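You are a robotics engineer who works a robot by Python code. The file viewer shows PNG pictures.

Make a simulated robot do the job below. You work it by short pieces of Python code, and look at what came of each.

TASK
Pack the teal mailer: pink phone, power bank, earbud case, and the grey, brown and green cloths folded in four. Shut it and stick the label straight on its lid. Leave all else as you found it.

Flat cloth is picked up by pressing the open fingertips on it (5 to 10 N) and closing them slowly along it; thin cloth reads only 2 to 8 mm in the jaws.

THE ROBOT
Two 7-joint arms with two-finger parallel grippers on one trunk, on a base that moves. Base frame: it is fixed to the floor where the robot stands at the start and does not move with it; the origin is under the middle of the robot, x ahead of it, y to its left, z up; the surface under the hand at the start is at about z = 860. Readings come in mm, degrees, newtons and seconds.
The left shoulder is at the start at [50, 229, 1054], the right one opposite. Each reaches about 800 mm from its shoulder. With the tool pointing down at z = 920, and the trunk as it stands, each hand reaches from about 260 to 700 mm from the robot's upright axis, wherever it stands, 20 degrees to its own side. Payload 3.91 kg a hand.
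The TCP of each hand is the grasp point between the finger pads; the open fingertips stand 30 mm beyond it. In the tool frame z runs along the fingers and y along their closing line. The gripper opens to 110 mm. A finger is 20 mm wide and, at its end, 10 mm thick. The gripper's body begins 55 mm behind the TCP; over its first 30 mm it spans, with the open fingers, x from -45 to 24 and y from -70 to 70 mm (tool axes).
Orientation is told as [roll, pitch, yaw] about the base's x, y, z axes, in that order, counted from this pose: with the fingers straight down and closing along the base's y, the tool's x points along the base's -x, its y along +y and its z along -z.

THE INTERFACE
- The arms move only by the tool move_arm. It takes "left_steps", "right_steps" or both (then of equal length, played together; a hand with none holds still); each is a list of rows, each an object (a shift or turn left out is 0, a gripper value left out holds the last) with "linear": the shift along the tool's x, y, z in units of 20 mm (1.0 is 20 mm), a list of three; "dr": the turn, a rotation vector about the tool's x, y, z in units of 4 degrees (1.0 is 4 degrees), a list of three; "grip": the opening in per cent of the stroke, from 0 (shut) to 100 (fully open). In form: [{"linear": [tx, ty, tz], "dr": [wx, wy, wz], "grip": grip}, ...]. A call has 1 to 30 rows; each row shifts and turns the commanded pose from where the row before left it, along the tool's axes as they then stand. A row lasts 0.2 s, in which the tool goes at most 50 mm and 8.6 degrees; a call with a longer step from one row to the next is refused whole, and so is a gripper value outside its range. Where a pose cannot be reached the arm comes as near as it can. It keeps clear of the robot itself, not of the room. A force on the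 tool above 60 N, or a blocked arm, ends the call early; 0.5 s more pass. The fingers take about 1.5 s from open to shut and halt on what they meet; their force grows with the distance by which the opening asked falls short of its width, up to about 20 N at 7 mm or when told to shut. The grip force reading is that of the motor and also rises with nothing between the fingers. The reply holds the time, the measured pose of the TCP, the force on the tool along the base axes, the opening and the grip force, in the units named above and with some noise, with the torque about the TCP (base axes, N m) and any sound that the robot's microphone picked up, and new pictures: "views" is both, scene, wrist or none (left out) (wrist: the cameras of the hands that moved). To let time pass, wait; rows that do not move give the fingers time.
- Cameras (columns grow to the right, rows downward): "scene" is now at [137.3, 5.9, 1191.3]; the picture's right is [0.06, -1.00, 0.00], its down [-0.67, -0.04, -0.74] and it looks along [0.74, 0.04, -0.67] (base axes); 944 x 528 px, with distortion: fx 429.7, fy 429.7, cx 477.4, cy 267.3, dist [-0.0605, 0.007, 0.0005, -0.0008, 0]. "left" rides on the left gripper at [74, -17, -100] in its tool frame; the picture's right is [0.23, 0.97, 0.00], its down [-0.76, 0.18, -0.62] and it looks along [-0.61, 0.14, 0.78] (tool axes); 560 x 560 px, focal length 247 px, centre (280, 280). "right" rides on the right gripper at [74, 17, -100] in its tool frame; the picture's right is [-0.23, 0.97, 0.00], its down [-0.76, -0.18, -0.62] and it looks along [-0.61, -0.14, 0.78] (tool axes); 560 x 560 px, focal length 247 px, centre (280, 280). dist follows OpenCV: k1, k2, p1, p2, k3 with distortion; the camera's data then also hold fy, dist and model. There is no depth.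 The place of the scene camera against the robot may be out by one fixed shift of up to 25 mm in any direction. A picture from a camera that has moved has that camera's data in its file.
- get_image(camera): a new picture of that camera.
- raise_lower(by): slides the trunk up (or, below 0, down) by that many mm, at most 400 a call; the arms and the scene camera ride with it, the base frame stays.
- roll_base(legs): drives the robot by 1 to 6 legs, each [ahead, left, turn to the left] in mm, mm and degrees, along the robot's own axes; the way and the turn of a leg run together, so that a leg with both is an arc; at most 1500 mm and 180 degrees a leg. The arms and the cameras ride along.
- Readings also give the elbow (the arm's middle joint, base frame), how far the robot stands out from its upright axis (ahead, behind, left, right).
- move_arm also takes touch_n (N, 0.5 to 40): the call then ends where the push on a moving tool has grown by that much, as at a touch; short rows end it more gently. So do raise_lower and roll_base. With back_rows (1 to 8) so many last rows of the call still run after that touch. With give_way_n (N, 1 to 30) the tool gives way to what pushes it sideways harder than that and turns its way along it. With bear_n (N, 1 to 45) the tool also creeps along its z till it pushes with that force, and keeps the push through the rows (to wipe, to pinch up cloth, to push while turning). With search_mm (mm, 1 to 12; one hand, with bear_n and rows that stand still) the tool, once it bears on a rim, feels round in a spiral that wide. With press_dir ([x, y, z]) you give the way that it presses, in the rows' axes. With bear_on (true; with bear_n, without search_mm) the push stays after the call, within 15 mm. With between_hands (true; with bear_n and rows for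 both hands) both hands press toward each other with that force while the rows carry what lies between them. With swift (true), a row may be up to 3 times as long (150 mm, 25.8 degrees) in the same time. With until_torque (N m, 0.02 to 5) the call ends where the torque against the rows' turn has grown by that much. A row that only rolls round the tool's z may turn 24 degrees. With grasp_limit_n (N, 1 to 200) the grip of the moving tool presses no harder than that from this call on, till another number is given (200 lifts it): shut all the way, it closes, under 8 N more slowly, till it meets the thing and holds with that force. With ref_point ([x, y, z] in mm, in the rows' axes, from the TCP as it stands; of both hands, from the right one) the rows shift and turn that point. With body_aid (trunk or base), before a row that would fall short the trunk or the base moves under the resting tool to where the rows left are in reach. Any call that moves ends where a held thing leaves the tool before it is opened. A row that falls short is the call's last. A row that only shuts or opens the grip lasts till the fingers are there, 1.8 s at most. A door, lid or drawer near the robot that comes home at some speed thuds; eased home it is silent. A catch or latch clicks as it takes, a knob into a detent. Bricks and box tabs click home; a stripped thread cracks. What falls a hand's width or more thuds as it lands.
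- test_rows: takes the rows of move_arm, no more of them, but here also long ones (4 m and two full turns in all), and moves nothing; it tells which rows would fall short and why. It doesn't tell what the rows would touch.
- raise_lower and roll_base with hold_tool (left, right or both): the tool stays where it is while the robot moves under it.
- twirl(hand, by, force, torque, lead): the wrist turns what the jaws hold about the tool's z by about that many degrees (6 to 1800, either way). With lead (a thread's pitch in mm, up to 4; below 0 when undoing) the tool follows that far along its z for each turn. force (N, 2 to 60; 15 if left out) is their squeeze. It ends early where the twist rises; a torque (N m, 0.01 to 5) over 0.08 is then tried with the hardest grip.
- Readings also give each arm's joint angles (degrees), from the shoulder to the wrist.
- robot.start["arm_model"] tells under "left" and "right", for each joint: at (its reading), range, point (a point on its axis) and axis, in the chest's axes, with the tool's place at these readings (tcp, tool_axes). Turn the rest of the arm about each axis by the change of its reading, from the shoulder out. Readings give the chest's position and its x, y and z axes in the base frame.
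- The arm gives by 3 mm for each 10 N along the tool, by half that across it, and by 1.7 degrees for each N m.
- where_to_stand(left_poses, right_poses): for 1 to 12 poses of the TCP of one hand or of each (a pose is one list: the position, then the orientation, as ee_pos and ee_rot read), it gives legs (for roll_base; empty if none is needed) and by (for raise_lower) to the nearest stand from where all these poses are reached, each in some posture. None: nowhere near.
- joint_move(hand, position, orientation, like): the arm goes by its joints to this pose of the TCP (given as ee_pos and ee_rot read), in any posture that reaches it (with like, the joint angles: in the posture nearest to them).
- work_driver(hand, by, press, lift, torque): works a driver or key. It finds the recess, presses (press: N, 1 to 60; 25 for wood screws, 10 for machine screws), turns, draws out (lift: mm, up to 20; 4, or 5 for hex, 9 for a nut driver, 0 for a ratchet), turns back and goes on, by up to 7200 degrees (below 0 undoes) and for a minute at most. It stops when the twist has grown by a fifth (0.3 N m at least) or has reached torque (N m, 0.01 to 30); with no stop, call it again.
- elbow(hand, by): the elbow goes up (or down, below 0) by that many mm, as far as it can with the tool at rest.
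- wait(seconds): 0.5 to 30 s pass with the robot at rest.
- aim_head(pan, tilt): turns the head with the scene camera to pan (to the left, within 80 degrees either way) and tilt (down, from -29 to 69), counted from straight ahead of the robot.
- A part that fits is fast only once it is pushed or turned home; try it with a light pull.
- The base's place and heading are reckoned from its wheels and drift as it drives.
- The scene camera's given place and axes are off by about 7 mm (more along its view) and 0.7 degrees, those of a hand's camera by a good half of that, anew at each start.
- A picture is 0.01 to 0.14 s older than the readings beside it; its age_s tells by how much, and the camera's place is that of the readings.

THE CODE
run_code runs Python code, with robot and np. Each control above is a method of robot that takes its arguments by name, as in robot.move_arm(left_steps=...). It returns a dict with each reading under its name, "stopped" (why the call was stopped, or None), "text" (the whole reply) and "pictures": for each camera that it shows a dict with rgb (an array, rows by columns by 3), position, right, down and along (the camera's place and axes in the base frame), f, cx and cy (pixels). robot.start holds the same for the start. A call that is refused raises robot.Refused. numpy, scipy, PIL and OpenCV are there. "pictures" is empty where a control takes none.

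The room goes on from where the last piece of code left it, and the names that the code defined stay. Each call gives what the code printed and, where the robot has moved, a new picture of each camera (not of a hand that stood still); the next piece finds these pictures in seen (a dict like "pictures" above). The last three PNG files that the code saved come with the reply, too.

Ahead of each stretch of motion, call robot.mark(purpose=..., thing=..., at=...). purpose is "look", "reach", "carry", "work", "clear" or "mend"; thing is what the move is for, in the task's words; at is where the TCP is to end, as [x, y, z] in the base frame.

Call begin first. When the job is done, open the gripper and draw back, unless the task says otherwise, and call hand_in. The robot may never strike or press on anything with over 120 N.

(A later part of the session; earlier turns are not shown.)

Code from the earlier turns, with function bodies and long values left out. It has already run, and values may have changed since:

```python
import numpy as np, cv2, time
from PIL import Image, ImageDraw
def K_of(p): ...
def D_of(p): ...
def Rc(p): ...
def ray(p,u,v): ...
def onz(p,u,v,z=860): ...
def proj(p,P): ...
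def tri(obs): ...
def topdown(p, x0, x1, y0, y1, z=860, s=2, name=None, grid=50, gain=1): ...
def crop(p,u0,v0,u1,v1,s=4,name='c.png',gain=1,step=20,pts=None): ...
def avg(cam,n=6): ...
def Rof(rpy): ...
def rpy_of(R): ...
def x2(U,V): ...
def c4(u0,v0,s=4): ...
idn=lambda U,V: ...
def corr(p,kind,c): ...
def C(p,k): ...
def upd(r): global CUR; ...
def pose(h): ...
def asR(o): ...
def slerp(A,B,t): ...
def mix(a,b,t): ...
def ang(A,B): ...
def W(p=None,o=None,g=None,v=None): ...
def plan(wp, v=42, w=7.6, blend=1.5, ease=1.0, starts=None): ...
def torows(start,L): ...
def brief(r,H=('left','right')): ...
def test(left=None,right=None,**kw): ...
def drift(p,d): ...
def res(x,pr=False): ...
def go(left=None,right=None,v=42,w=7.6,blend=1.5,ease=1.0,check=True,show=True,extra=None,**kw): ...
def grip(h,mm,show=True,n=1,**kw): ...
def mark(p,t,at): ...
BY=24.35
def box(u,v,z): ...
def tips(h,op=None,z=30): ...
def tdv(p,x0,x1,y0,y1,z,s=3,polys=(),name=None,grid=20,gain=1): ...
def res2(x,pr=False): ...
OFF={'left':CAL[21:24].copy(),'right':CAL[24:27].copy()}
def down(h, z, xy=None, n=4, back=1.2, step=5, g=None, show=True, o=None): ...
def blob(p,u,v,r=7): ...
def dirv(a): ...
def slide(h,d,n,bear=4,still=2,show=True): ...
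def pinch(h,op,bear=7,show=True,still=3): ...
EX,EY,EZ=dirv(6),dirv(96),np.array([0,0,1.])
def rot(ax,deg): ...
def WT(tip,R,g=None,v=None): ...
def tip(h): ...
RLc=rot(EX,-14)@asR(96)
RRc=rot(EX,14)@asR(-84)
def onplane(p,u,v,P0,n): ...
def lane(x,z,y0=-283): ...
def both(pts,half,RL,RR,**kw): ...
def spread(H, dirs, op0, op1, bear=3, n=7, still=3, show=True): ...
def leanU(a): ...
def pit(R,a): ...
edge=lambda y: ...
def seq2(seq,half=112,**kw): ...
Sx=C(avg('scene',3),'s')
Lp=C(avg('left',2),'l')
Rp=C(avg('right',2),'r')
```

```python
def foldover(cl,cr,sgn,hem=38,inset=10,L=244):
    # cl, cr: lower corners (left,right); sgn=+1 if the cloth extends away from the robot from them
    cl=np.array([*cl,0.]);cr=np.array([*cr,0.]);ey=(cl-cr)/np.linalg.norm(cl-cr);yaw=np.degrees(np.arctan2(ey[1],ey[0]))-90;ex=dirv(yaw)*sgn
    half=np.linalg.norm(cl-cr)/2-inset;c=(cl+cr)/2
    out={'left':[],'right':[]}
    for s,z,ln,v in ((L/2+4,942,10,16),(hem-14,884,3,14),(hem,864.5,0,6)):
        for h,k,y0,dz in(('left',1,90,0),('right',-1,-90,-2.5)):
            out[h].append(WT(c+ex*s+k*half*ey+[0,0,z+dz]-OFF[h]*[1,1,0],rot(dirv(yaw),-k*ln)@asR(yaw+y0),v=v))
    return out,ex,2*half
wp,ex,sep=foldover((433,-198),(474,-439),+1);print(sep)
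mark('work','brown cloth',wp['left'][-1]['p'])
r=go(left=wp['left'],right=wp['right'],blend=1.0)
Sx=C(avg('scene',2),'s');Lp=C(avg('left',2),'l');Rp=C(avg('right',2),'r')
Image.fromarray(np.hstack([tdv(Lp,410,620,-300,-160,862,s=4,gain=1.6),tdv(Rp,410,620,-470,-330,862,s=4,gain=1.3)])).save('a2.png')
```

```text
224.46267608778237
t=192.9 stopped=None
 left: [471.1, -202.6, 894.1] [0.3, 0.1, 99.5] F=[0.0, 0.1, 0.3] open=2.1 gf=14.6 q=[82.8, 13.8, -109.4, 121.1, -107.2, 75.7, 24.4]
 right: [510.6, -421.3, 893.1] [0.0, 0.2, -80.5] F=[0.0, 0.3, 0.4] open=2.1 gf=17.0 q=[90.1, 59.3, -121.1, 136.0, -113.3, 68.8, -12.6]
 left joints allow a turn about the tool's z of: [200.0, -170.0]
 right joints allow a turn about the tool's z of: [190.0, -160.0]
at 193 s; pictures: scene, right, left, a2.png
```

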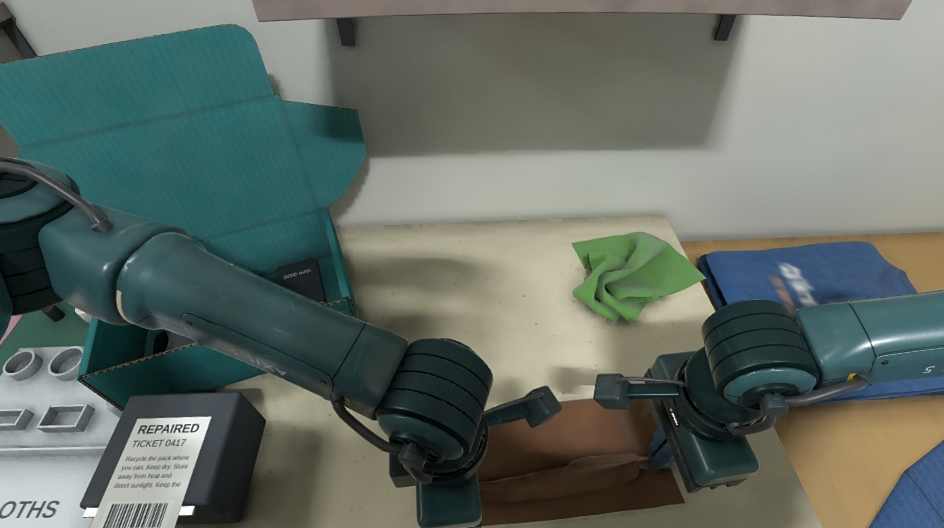

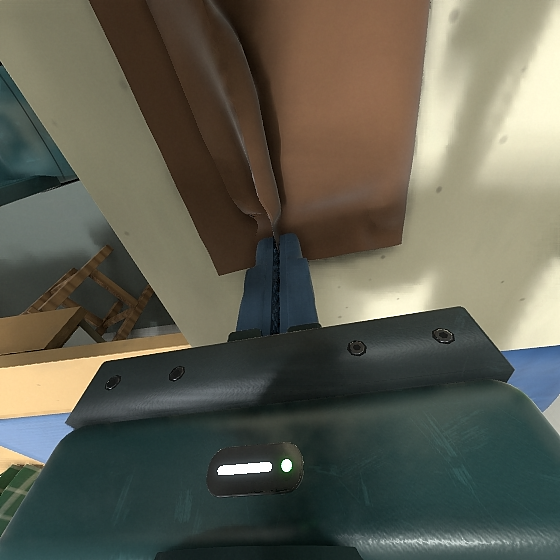

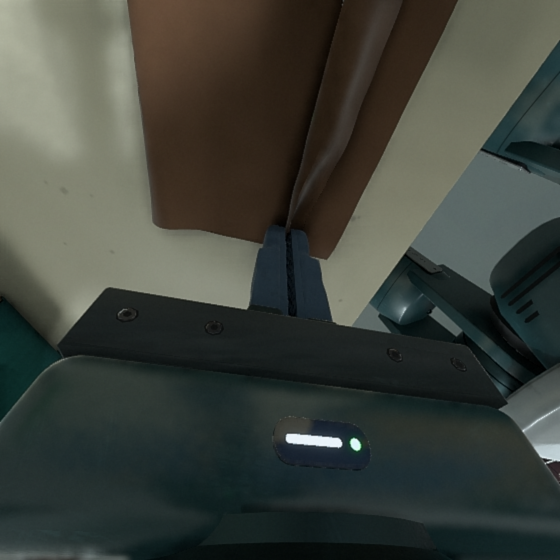

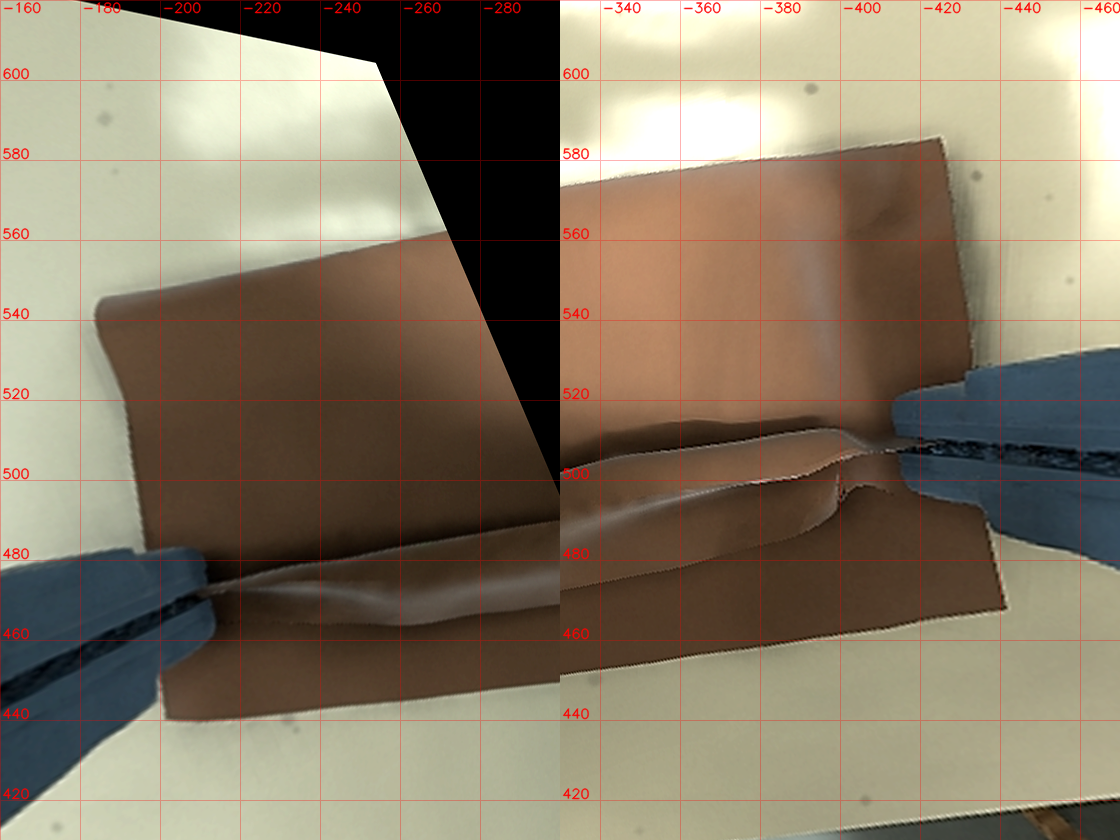

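```python
def spread(H,dirs,op0,op1s,bear=3,n=7,still=3,show=True):
    kw={}
    for h,d,op1 in zip(H,dirs,op1s):
        p,R=pose(h);st=(op1-op0)/n
        kw[h+'_steps']=[{'linear':[0,0,0]}]*still+[{'linear':(R.T@np.array(d,float)*st/2/20).tolist(),'grip':(op0+st*(i+1))/1.1} for i in range(n)]
    r=upd(robot.move_arm(**kw,bear_n=bear))
    if show: brief(r,H)
    return r
r=spread(['left','right'],[-ex]*2,2,[25,31])
Sx=C(avg('scene',2),'s');Lp=C(avg('left',2),'l');Rp=C(avg('right',2),'r')
Image.fromarray(np.hstack([tdv(Lp,410,620,-300,-160,862,s=4,gain=1.6),tdv(Rp,410,620,-470,-330,862,s=4,gain=1.3)])).save('a2.png')
```

```text
t=195.2 stopped=None
 left: [460.5, -204.2, 891.8] [0.2, 0.3, 99.6] F=[1.1, 0.1, 3.1] open=24.4 gf=0.1 q=[82.1, 13.2, -109.9, 122.6, -108.6, 76.0, 26.8]
 right: [495.8, -423.1, 890.1] [0.0, 0.4, -80.4] F=[1.0, 0.4, 3.1] open=30.4 gf=0.1 q=[88.8, 60.4, -121.8, 138.5, -116.0, 69.1, -10.9]
 left joints allow a turn about the tool's z of: [200.0, -170.0]
 right joints allow a turn about the tool's z of: [190.0, -170.0]
at 195 s; pictures: scene, right, left, a2.png
```

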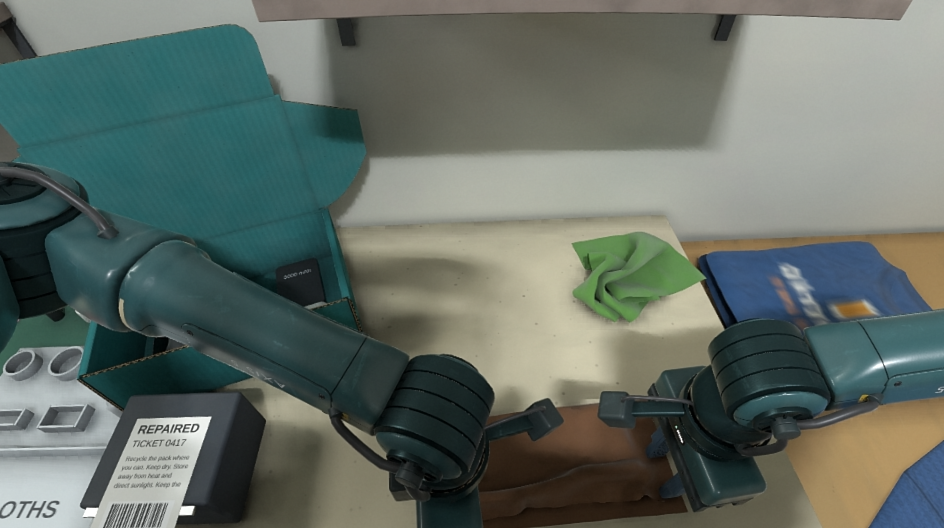

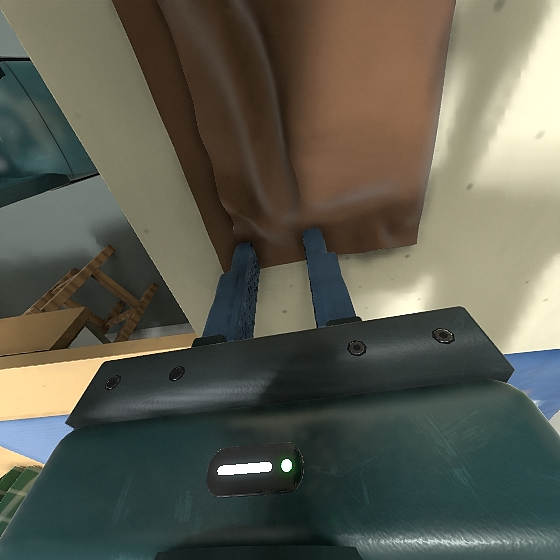

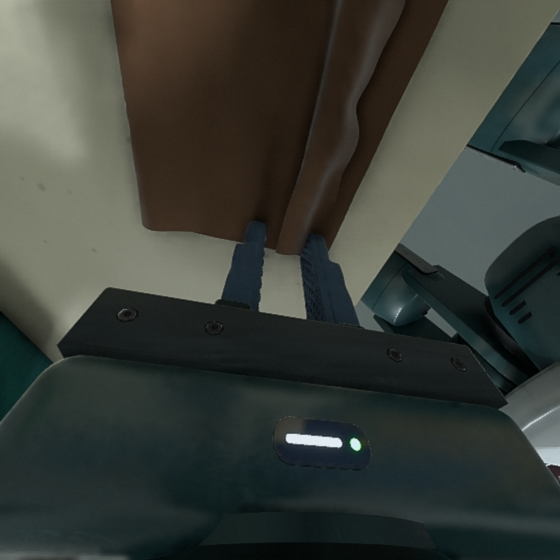

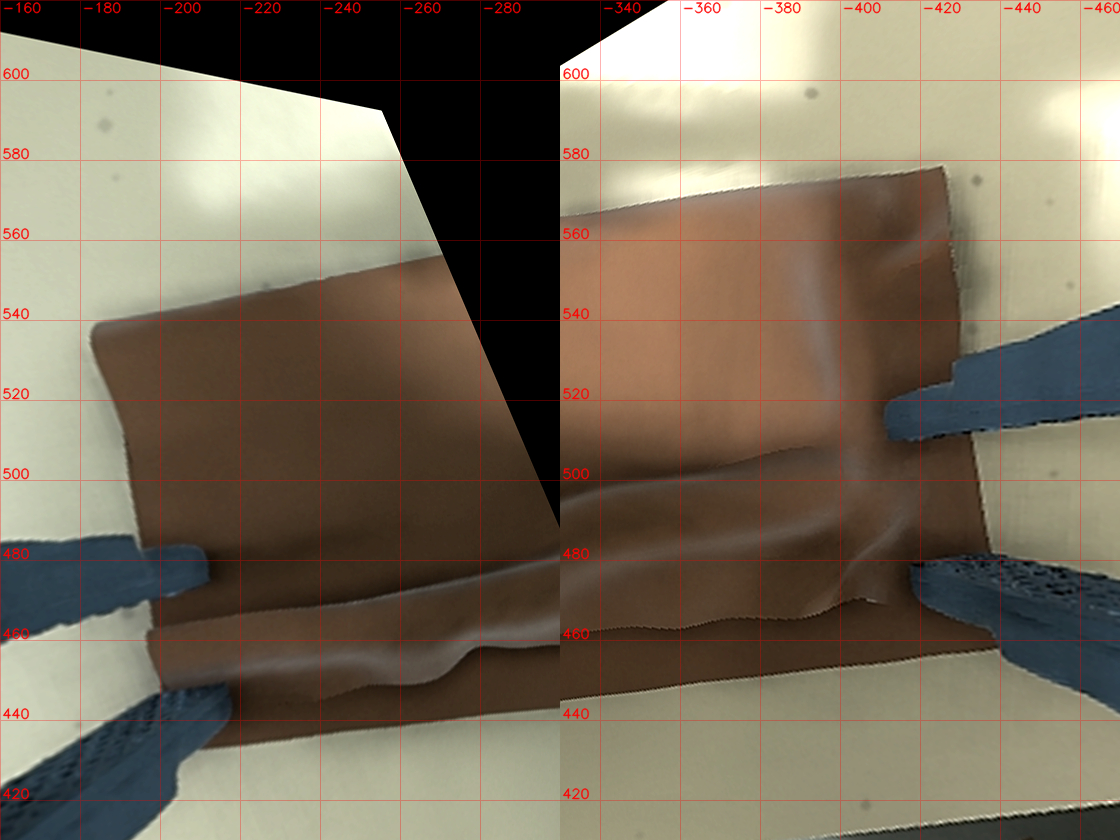

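```python
tl,tr=tip('left'),tip('right');mid=np.array([503,-313,0.])
mark('reach','brown cloth',mid+[0,0,891])
r=go(left=[WT(tl+[0,0,32],asR(99),v=20),WT([475,-240,930],55,g=50),WT(mid+[0,0,915],7.5)],right=[WT(tr+[0,0,32],asR(-80)),WT([540,-490,935],-60),WT([600,-540,950],-30,g=34)],v=35)
Sx=C(avg('scene',3),'s');Lp=C(avg('left',2),'l');Rp=C(avg('right',2),'r')
tdv(Lp,400,620,-470,-150,862,s=4,name='a1.png',gain=1.5,polys=tips('left'))
```

```text
t=198.6 stopped=None
 left: [502.6, -313.7, 943.4] [0.3, -0.2, 7.6] F=[0.1, 0.0, 0.0] open=49.7 gf=0.1 q=[88.8, -6.0, -102.7, 101.2, -93.7, 78.2, -70.5]
 right: [600.2, -540.5, 979.6] [-0.2, -0.1, -30.1] F=[-0.2, 0.5, -0.2] open=33.5 gf=0.0 q=[106.4, 77.9, -115.9, 121.5, -92.4, 80.0, -101.0]
 left joints allow a turn about the tool's z of: [100.0, -240.0]
 right joints allow a turn about the tool's z of: [270.0, -70.0]
at 199 s; pictures: scene, right, left, a1.png
```

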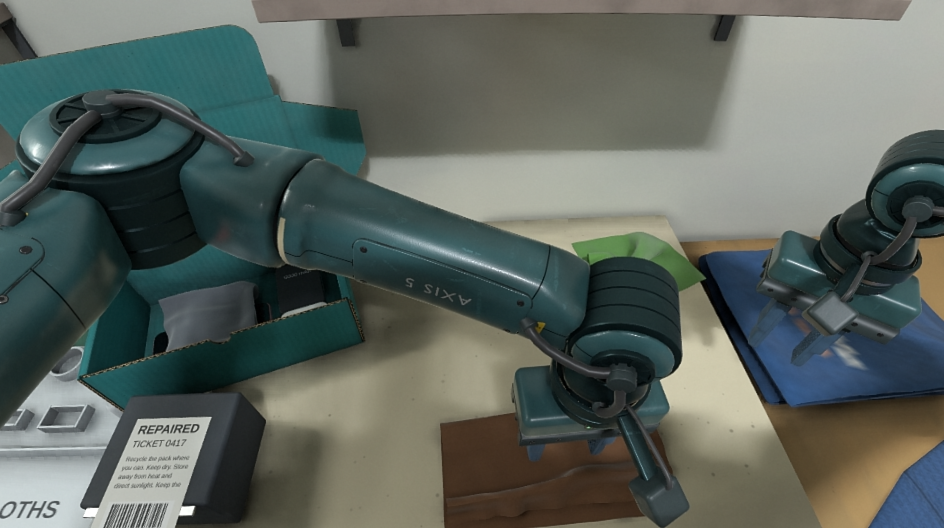

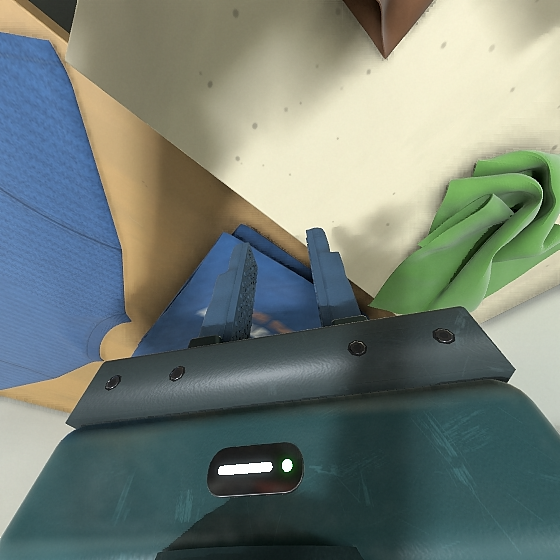

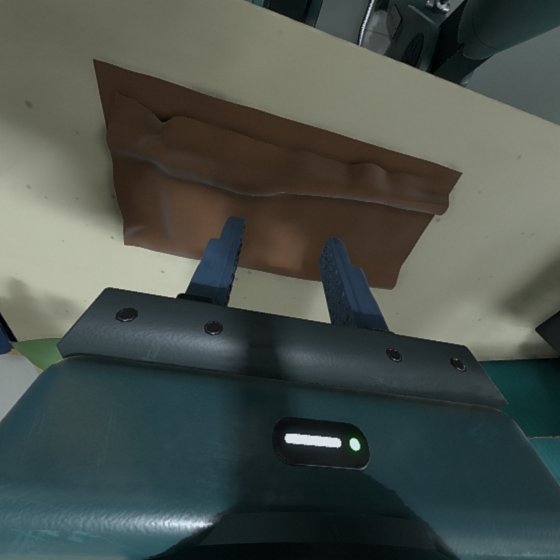

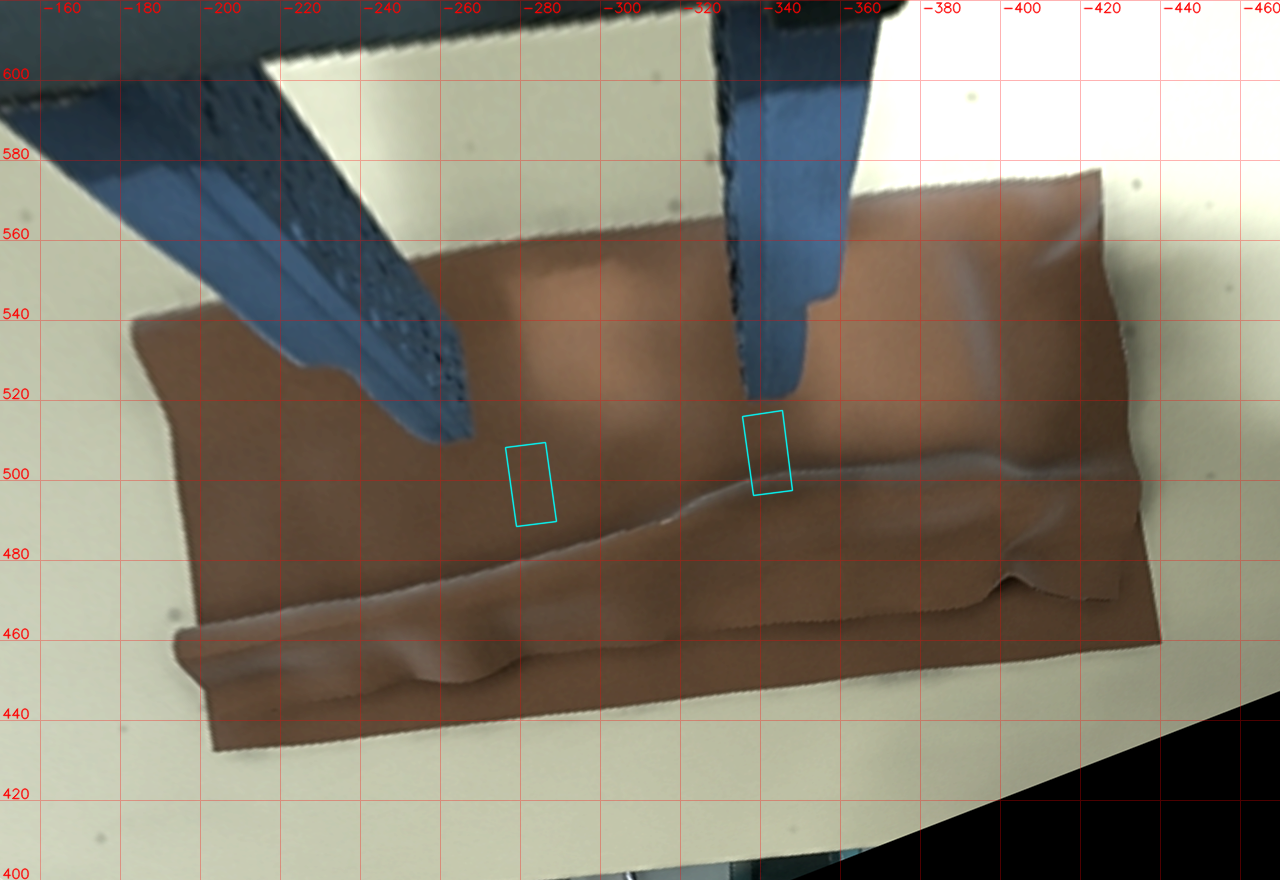

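```python
m=np.array([508.5,-314.3,0])
mark('work','brown cloth',m+[0,0,891])
r=go(left=[W(m+[0,0,910],7.5),W(m+[0,0,895],v=10)],v=22,show=False)
r=pinch('left',50,bear=7)
assert r['left_opening']>3, 'only one layer?'
mark('carry','brown cloth',m+[0,20,1030])
r=go(left=[W(m+[0,0,985],7.5,v=16),W(m+[5,22,1035],9)],v=20)
time.sleep(.7)
Sx=C(avg('scene',2),'s');Lp=C(avg('left',2),'l')
crop(Lp,140,80,440,320,s=4,name='a2.png',gain=1.6)
```

```text
t=203.9 stopped=None
 left: [508.5, -314.7, 891.6] [-0.3, 0.1, 7.3] F=[0.5, 0.2, 7.9] open=2.6 gf=9.9 q=[83.6, -6.7, -108.0, 97.0, -98.7, 73.4, -72.5]
 left joints allow a turn about the tool's z of: [100.0, -270.0]
Traceback (most recent call last):
  File "code84", line 6, in <module>
    assert r['left_opening']>3, 'only one layer?'
           ^^^^^^^^^^^^^^^^^^^
AssertionError: only one layer?
at 204 s; pictures: scene, left
```

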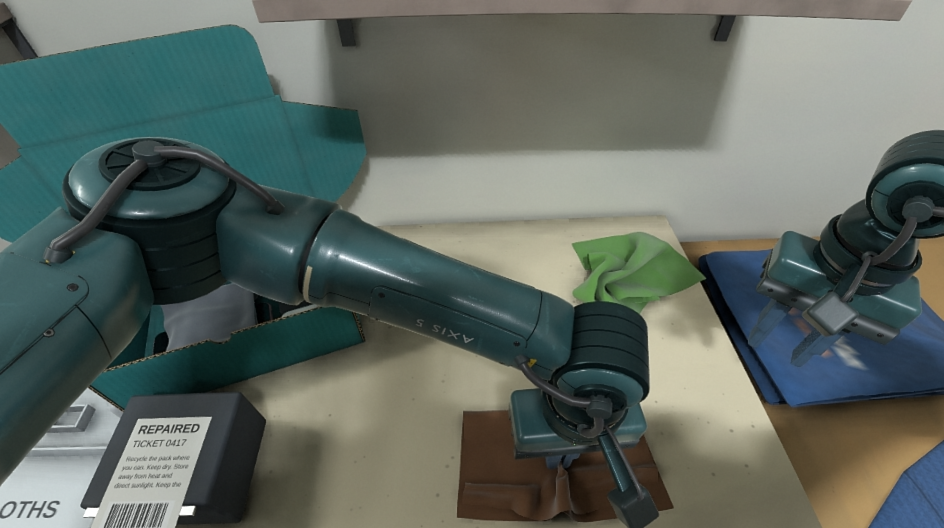

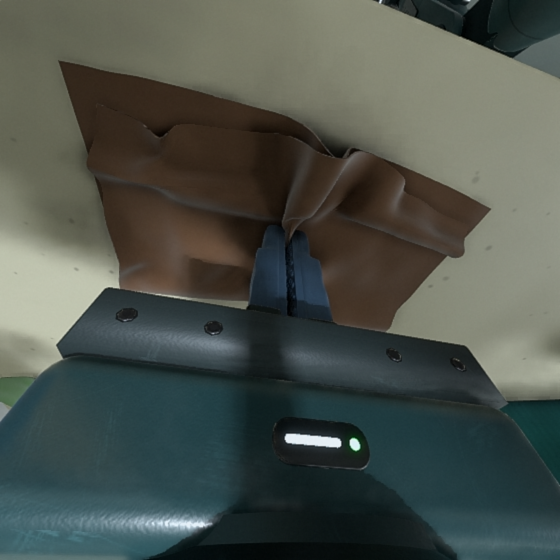

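```python
Lp=C(avg('left',2),'l')
tdv(Lp,400,620,-470,-150,862,s=4,name='a1.png',gain=1.7,polys=tips('left'))
```

```text
at 204 s; pictures: a1.png
```

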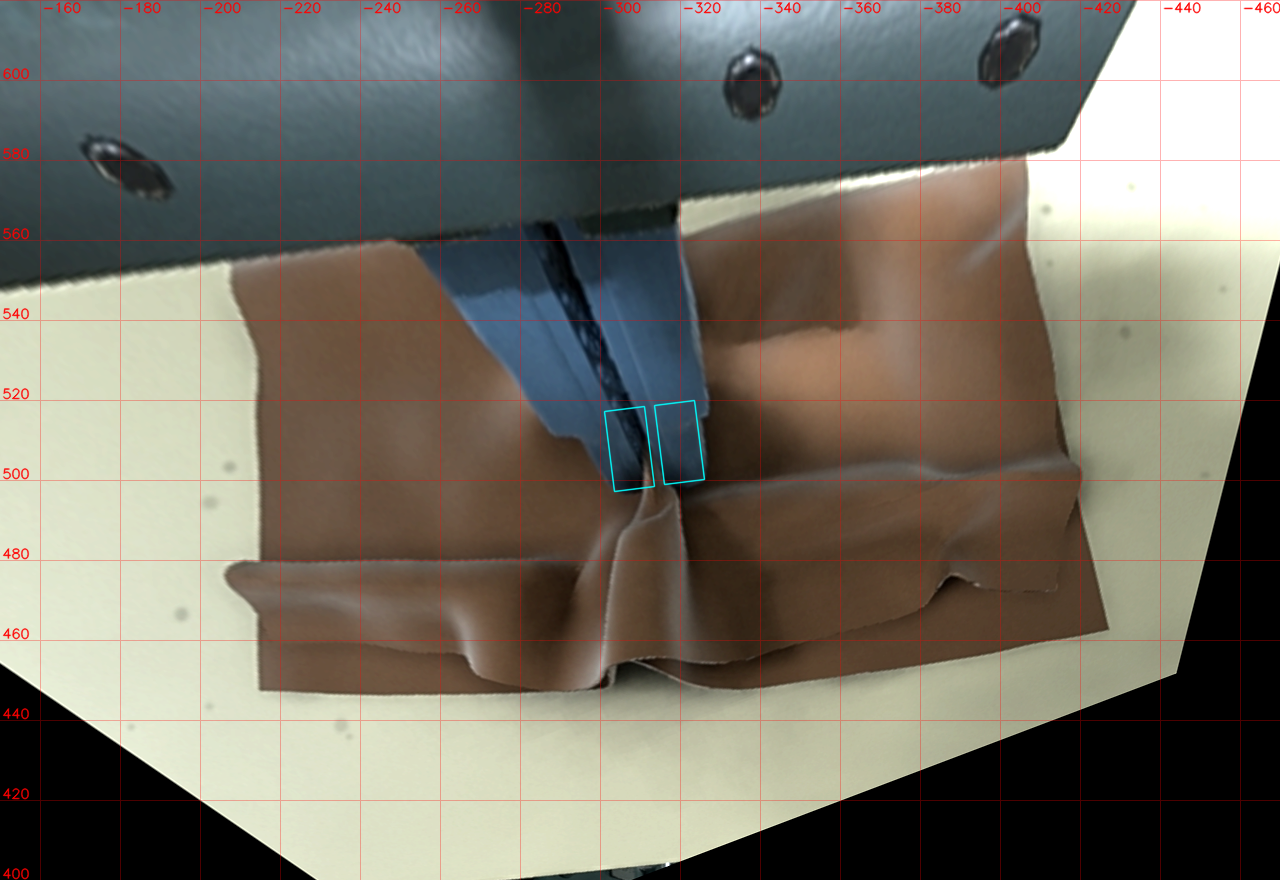

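```python
mark('carry','brown cloth',m+[0,20,1035])
r=go(left=[W(m+[0,0,985],7.5,v=16),W(m+[20,25,1040],9)],v=20)
time.sleep(.7)
Sx=C(avg('scene',2),'s');Lp=C(avg('left',2),'l')
crop(Lp,140,80,440,320,s=4,name='a2.png',gain=1.6)
crop(Sx,470,300,700,500,s=4,name='a1.png',gain=1.6)
```

```text
t=206.6 stopped=None
 left: [528.0, -289.4, 1037.3] [0.4, -0.1, 9.0] F=[0.1, -0.1, -0.3] open=2.3 gf=20.0 q=[97.3, 0.2, -92.6, 102.7, -83.5, 86.3, -74.7]
 left joints allow a turn about the tool's z of: [90.0, -250.0]
at 208 s; pictures: scene, left, a2.png, a1.png
```

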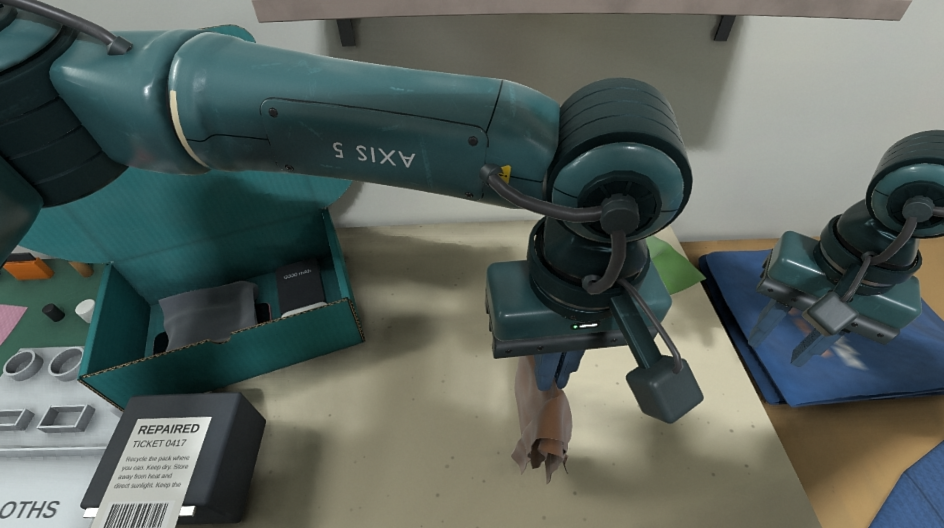

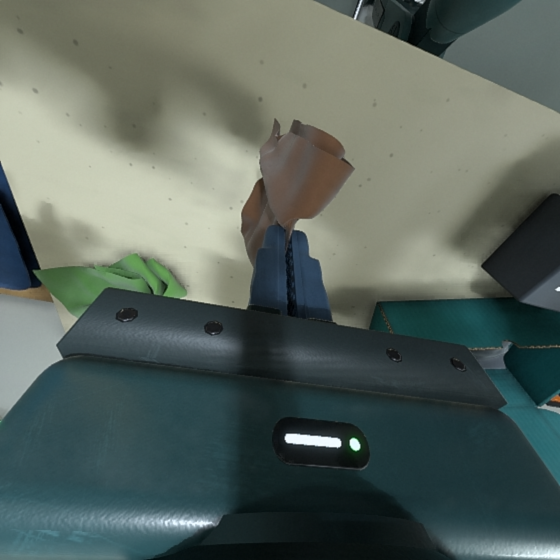

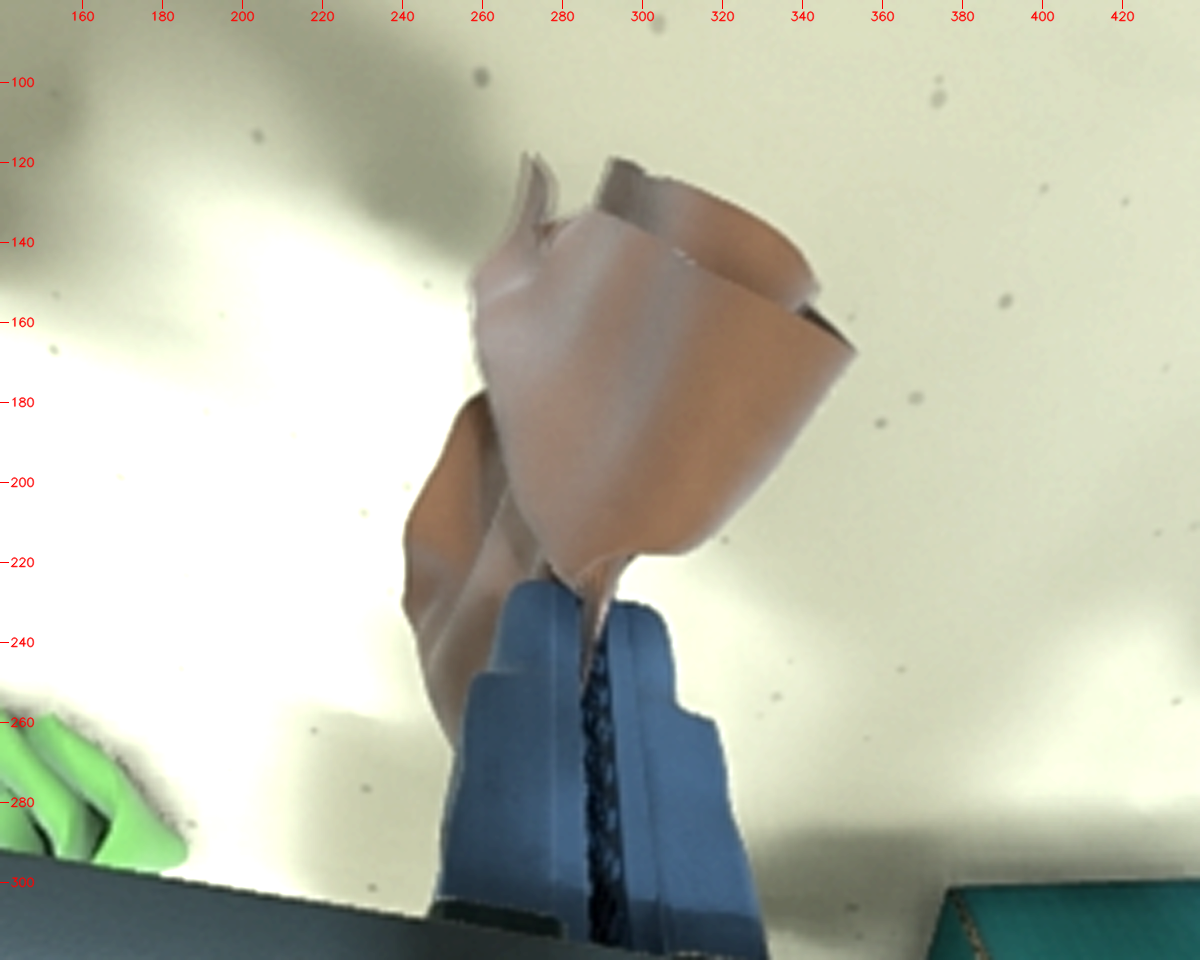

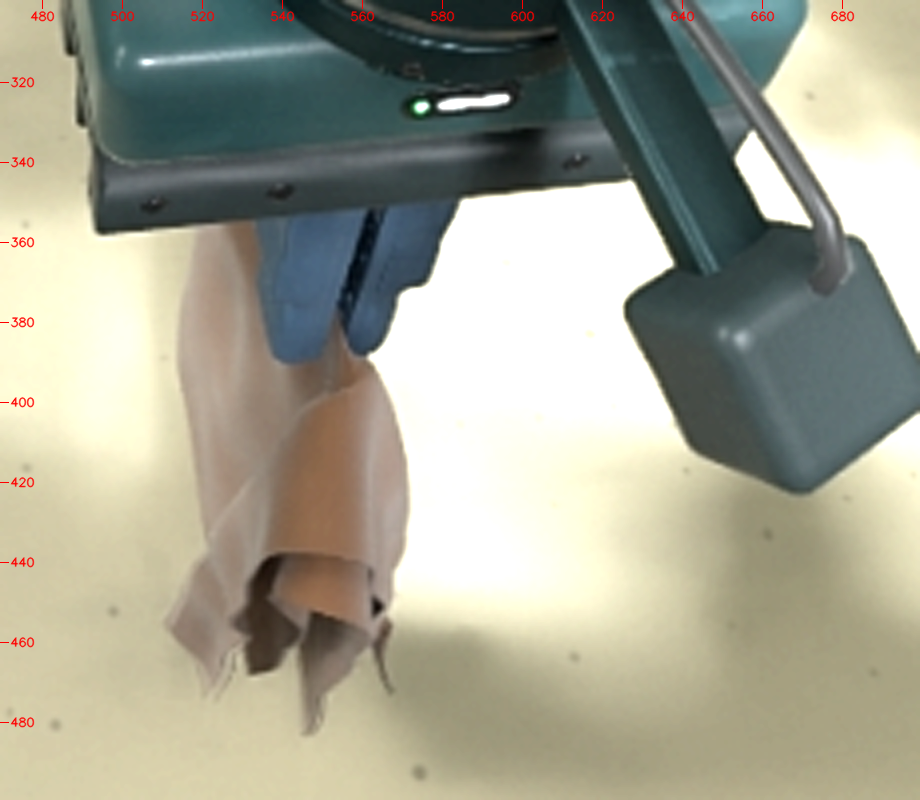

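```python
mark('carry','brown cloth',box(-100,6,1035))
r=go(left=[WT([550,-200,1080],12),WT(box(-50,0,1080),BY),WT(box(-98,6,1055),BY,v=25),WT(box(-98,6,1008),BY,v=20)],v=36)
time.sleep(1)
Sx=C(avg('scene',3),'s');Lp=C(avg('left',2),'l')
crop(Sx,60,180,400,420,s=4,name='a1.png',gain=1.6)
```

```text
t=212.5 stopped=None
 left: [634.4, 187.5, 1034.8] [-0.3, 0.2, 24.4] F=[0.0, 0.2, -0.2] open=2.3 gf=19.9 q=[92.5, 65.9, -90.2, 94.1, -88.4, 91.9, -133.2]
 left joints allow a turn about the tool's z of: [40.0, -300.0]
at 214 s; pictures: scene, left, a1.png
```

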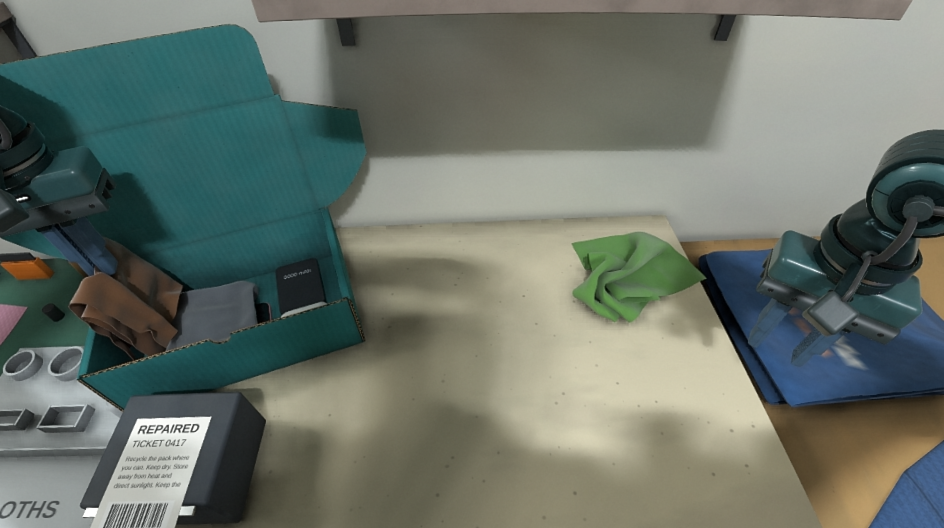

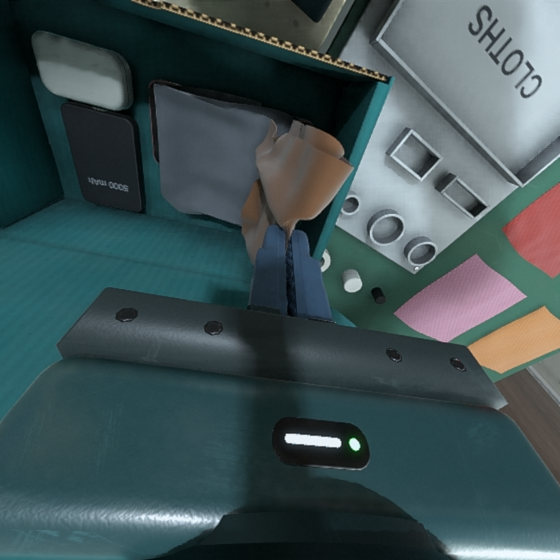

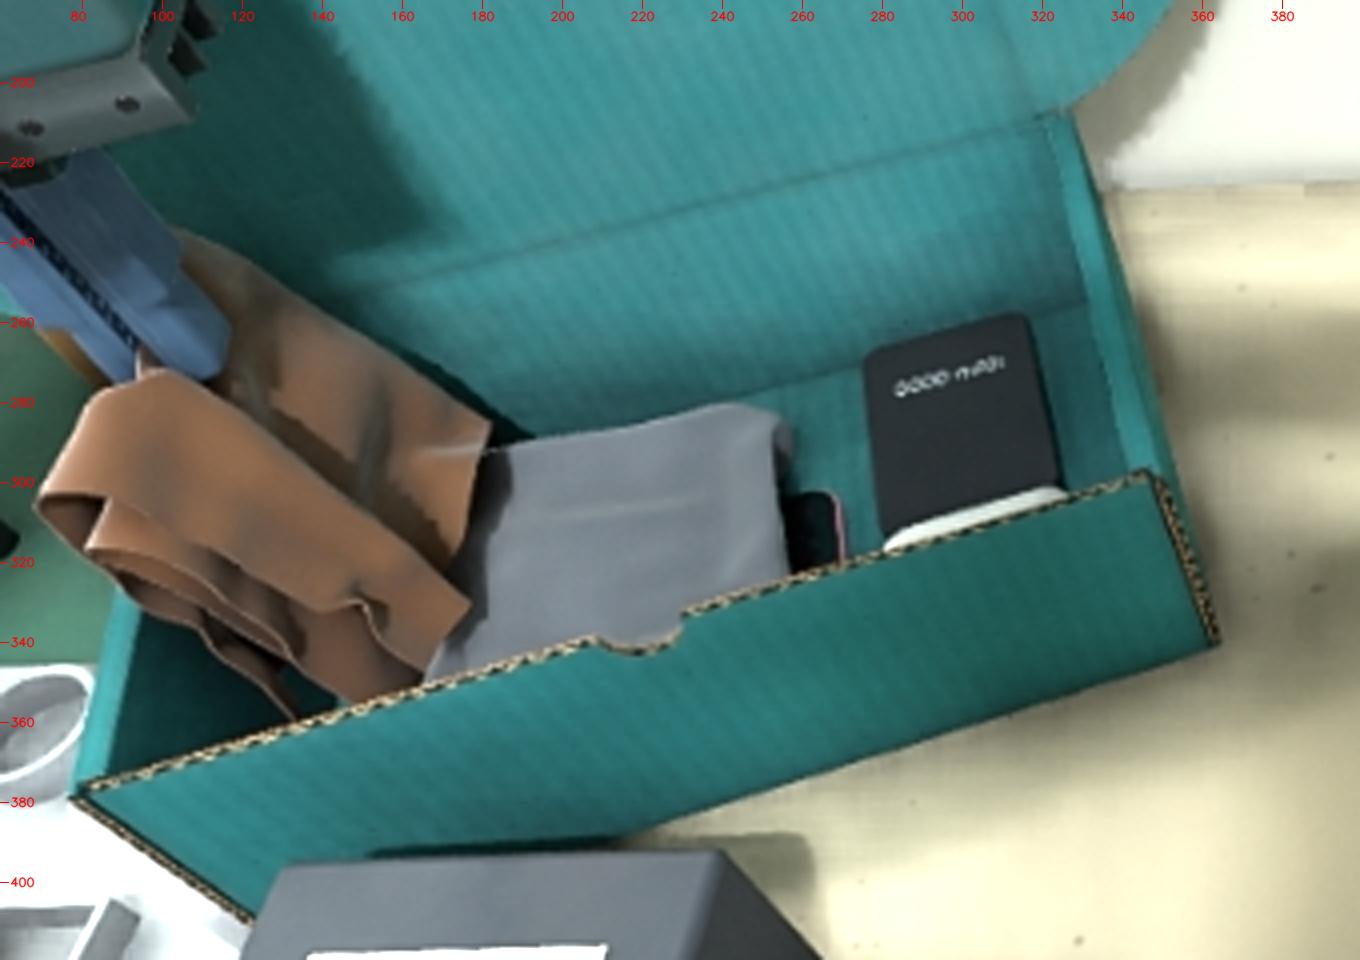

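```python
mark('carry','brown cloth',box(20,6,930))
r=go(left=[WT(box(-68,6,982),leanU(8)),WT(box(6,6,903),leanU(32))],v=13,w=4)
Sx=C(avg('scene',3),'s');Lp=C(avg('left',2),'l')
crop(Lp,160,60,560,360,s=3,name='a1.png',gain=2.0)
```

```text
t=216.6 stopped=None
 left: [685.9, 77.5, 928.7] [32.0, -0.3, 24.4] F=[0.2, 0.1, -0.3] open=2.3 gf=20.1 q=[85.5, 29.1, -105.1, 75.4, -102.7, 101.5, -113.8]
 left joints allow a turn about the tool's z of: [50.0, -290.0]
at 217 s; pictures: scene, left, a1.png
```

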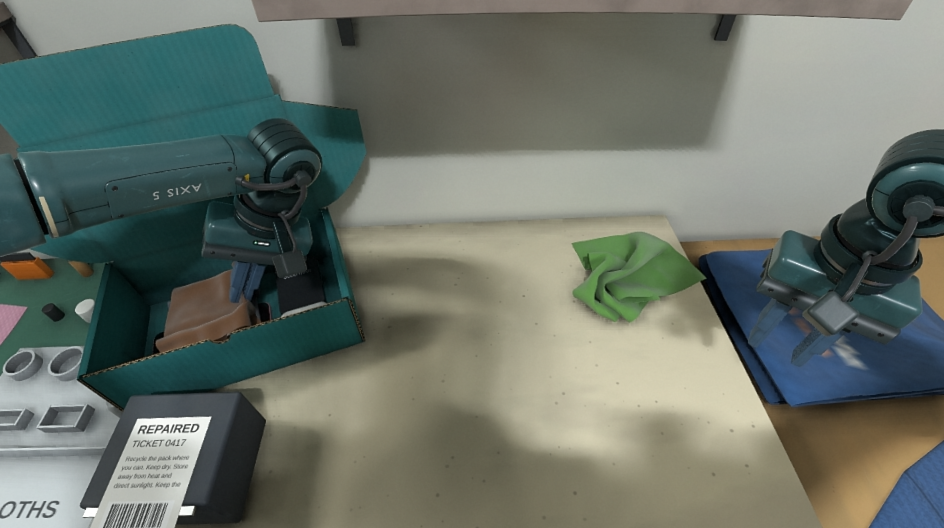

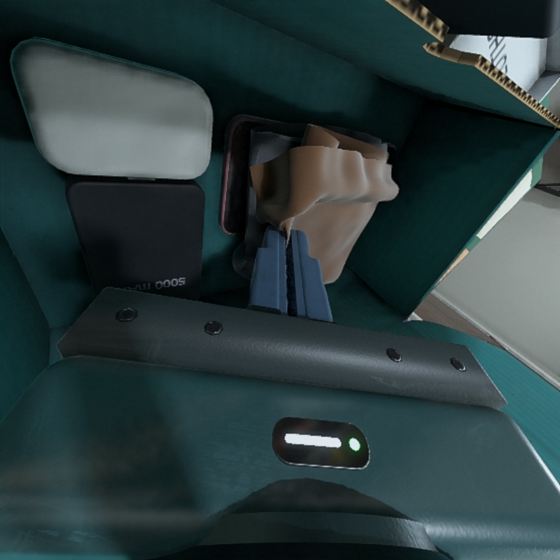

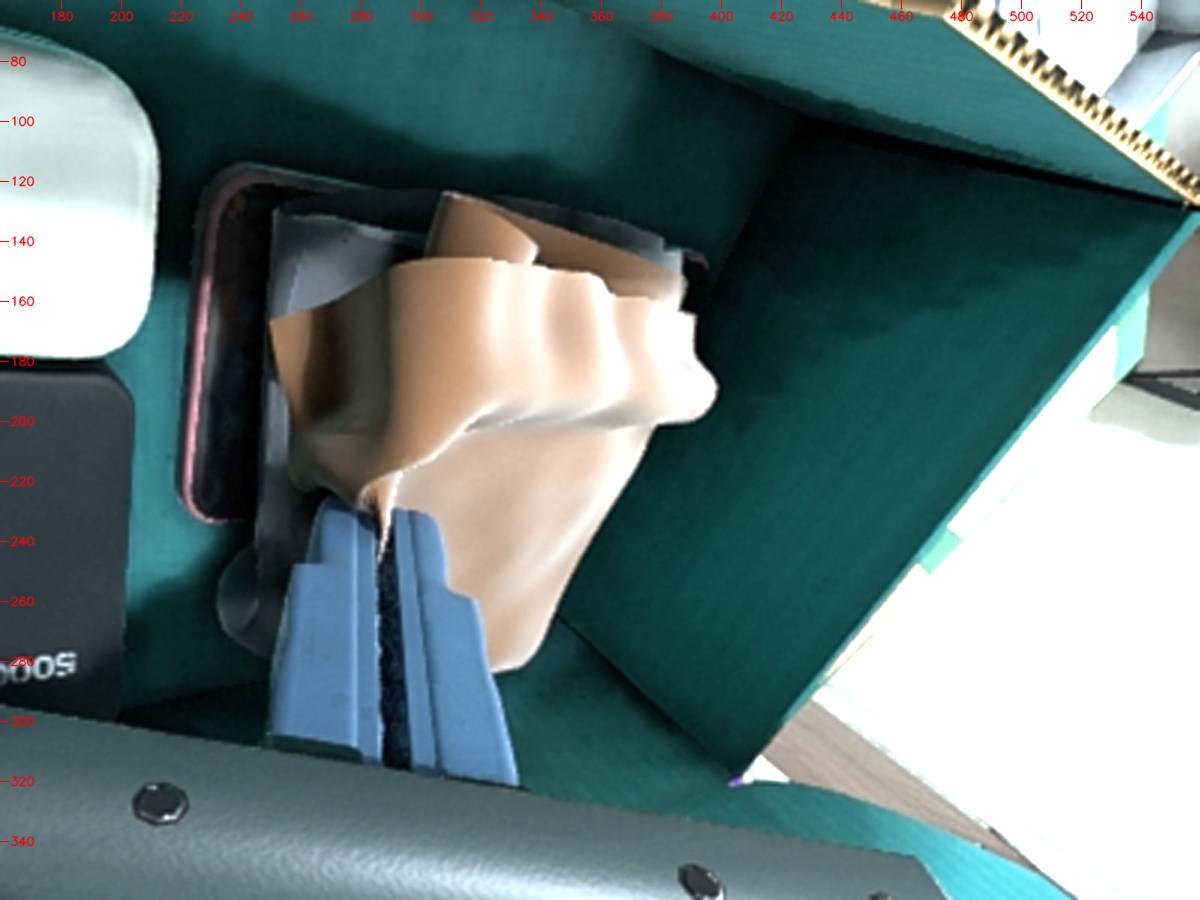

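```python
import inspect
print(pose('left'),pose('right'))
```

```text
(array([685.9,  77.5, 928.7]), array([[-0.91, -0.35, -0.21],
       [-0.41,  0.77,  0.48],
       [-0.01,  0.53, -0.85]])) (array([ 599.7, -540.2,  979.8]), array([[-0.86,  0.5 , -0.  ],
       [ 0.5 ,  0.86, -0.  ],
       [-0.  , -0.  , -1.  ]]))
at 217 s; pictures: none, as the robot has not moved
```

```python
S=C(avg('scene'),'s');Lp=C(avg('left'),'l')
Image.fromarray(S['rgb']).save('a.png'); crop(Lp,0,0,560,560,s=2,name='b.png',step=40)
```

```text
at 217 s; pictures: a.png, b.png
```

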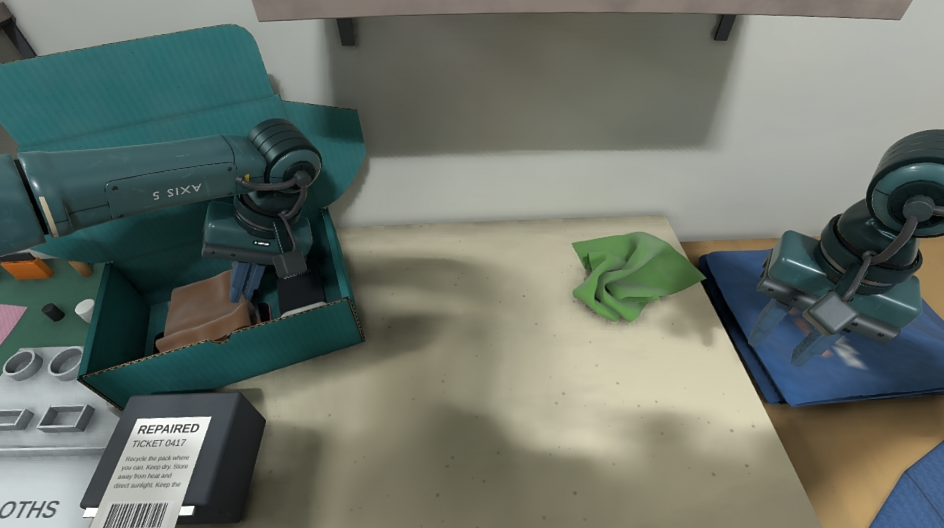

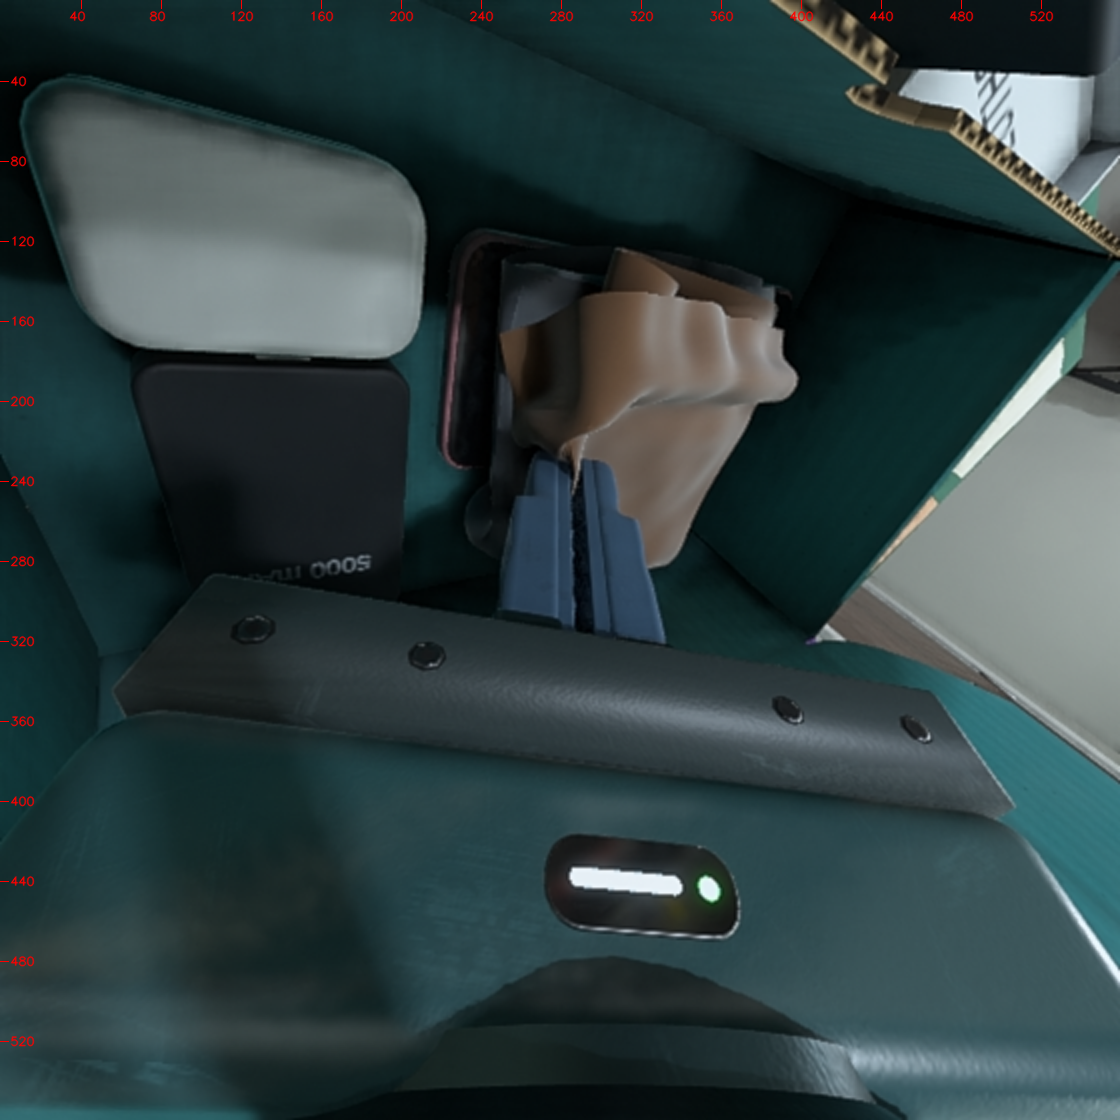

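```python
mark('clear','brown cloth',box(10,0,1030))
grip('left',19)
R=pose('left')[1]
go(left=[WT(tip('left')-R[:,2]*40,leanU(30),v=15),WT(box(10,0,1000),BY)],v=30)
S=C(avg('scene'),'s');Lp=C(avg('left'),'l')
crop(S,60,200,380,420,s=4,name='a.png',gain=1.3); crop(Lp,80,0,480,360,s=3,name='b.png',step=40,gain=1.3)
```

```text
t=217.2 stopped=None
 left: [686.0, 77.9, 928.7] [32.2, 0.1, 24.4] F=[0.3, 0.1, -0.3] open=19.5 gf=0.2 q=[85.5, 28.9, -105.1, 74.9, -102.5, 101.7, -114.3]
 left joints allow a turn about the tool's z of: [50.0, -290.0]
t=219.3 stopped=None
 left: [675.0, 85.5, 1030.3] [-0.1, -0.4, 24.2] F=[0.1, -0.1, -0.5] open=19.5 gf=0.0 q=[91.1, 51.1, -89.3, 92.9, -89.5, 91.2, -119.7]
 left joints allow a turn about the tool's z of: [50.0, -290.0]
at 219 s; pictures: scene, left, a.png, b.png
```

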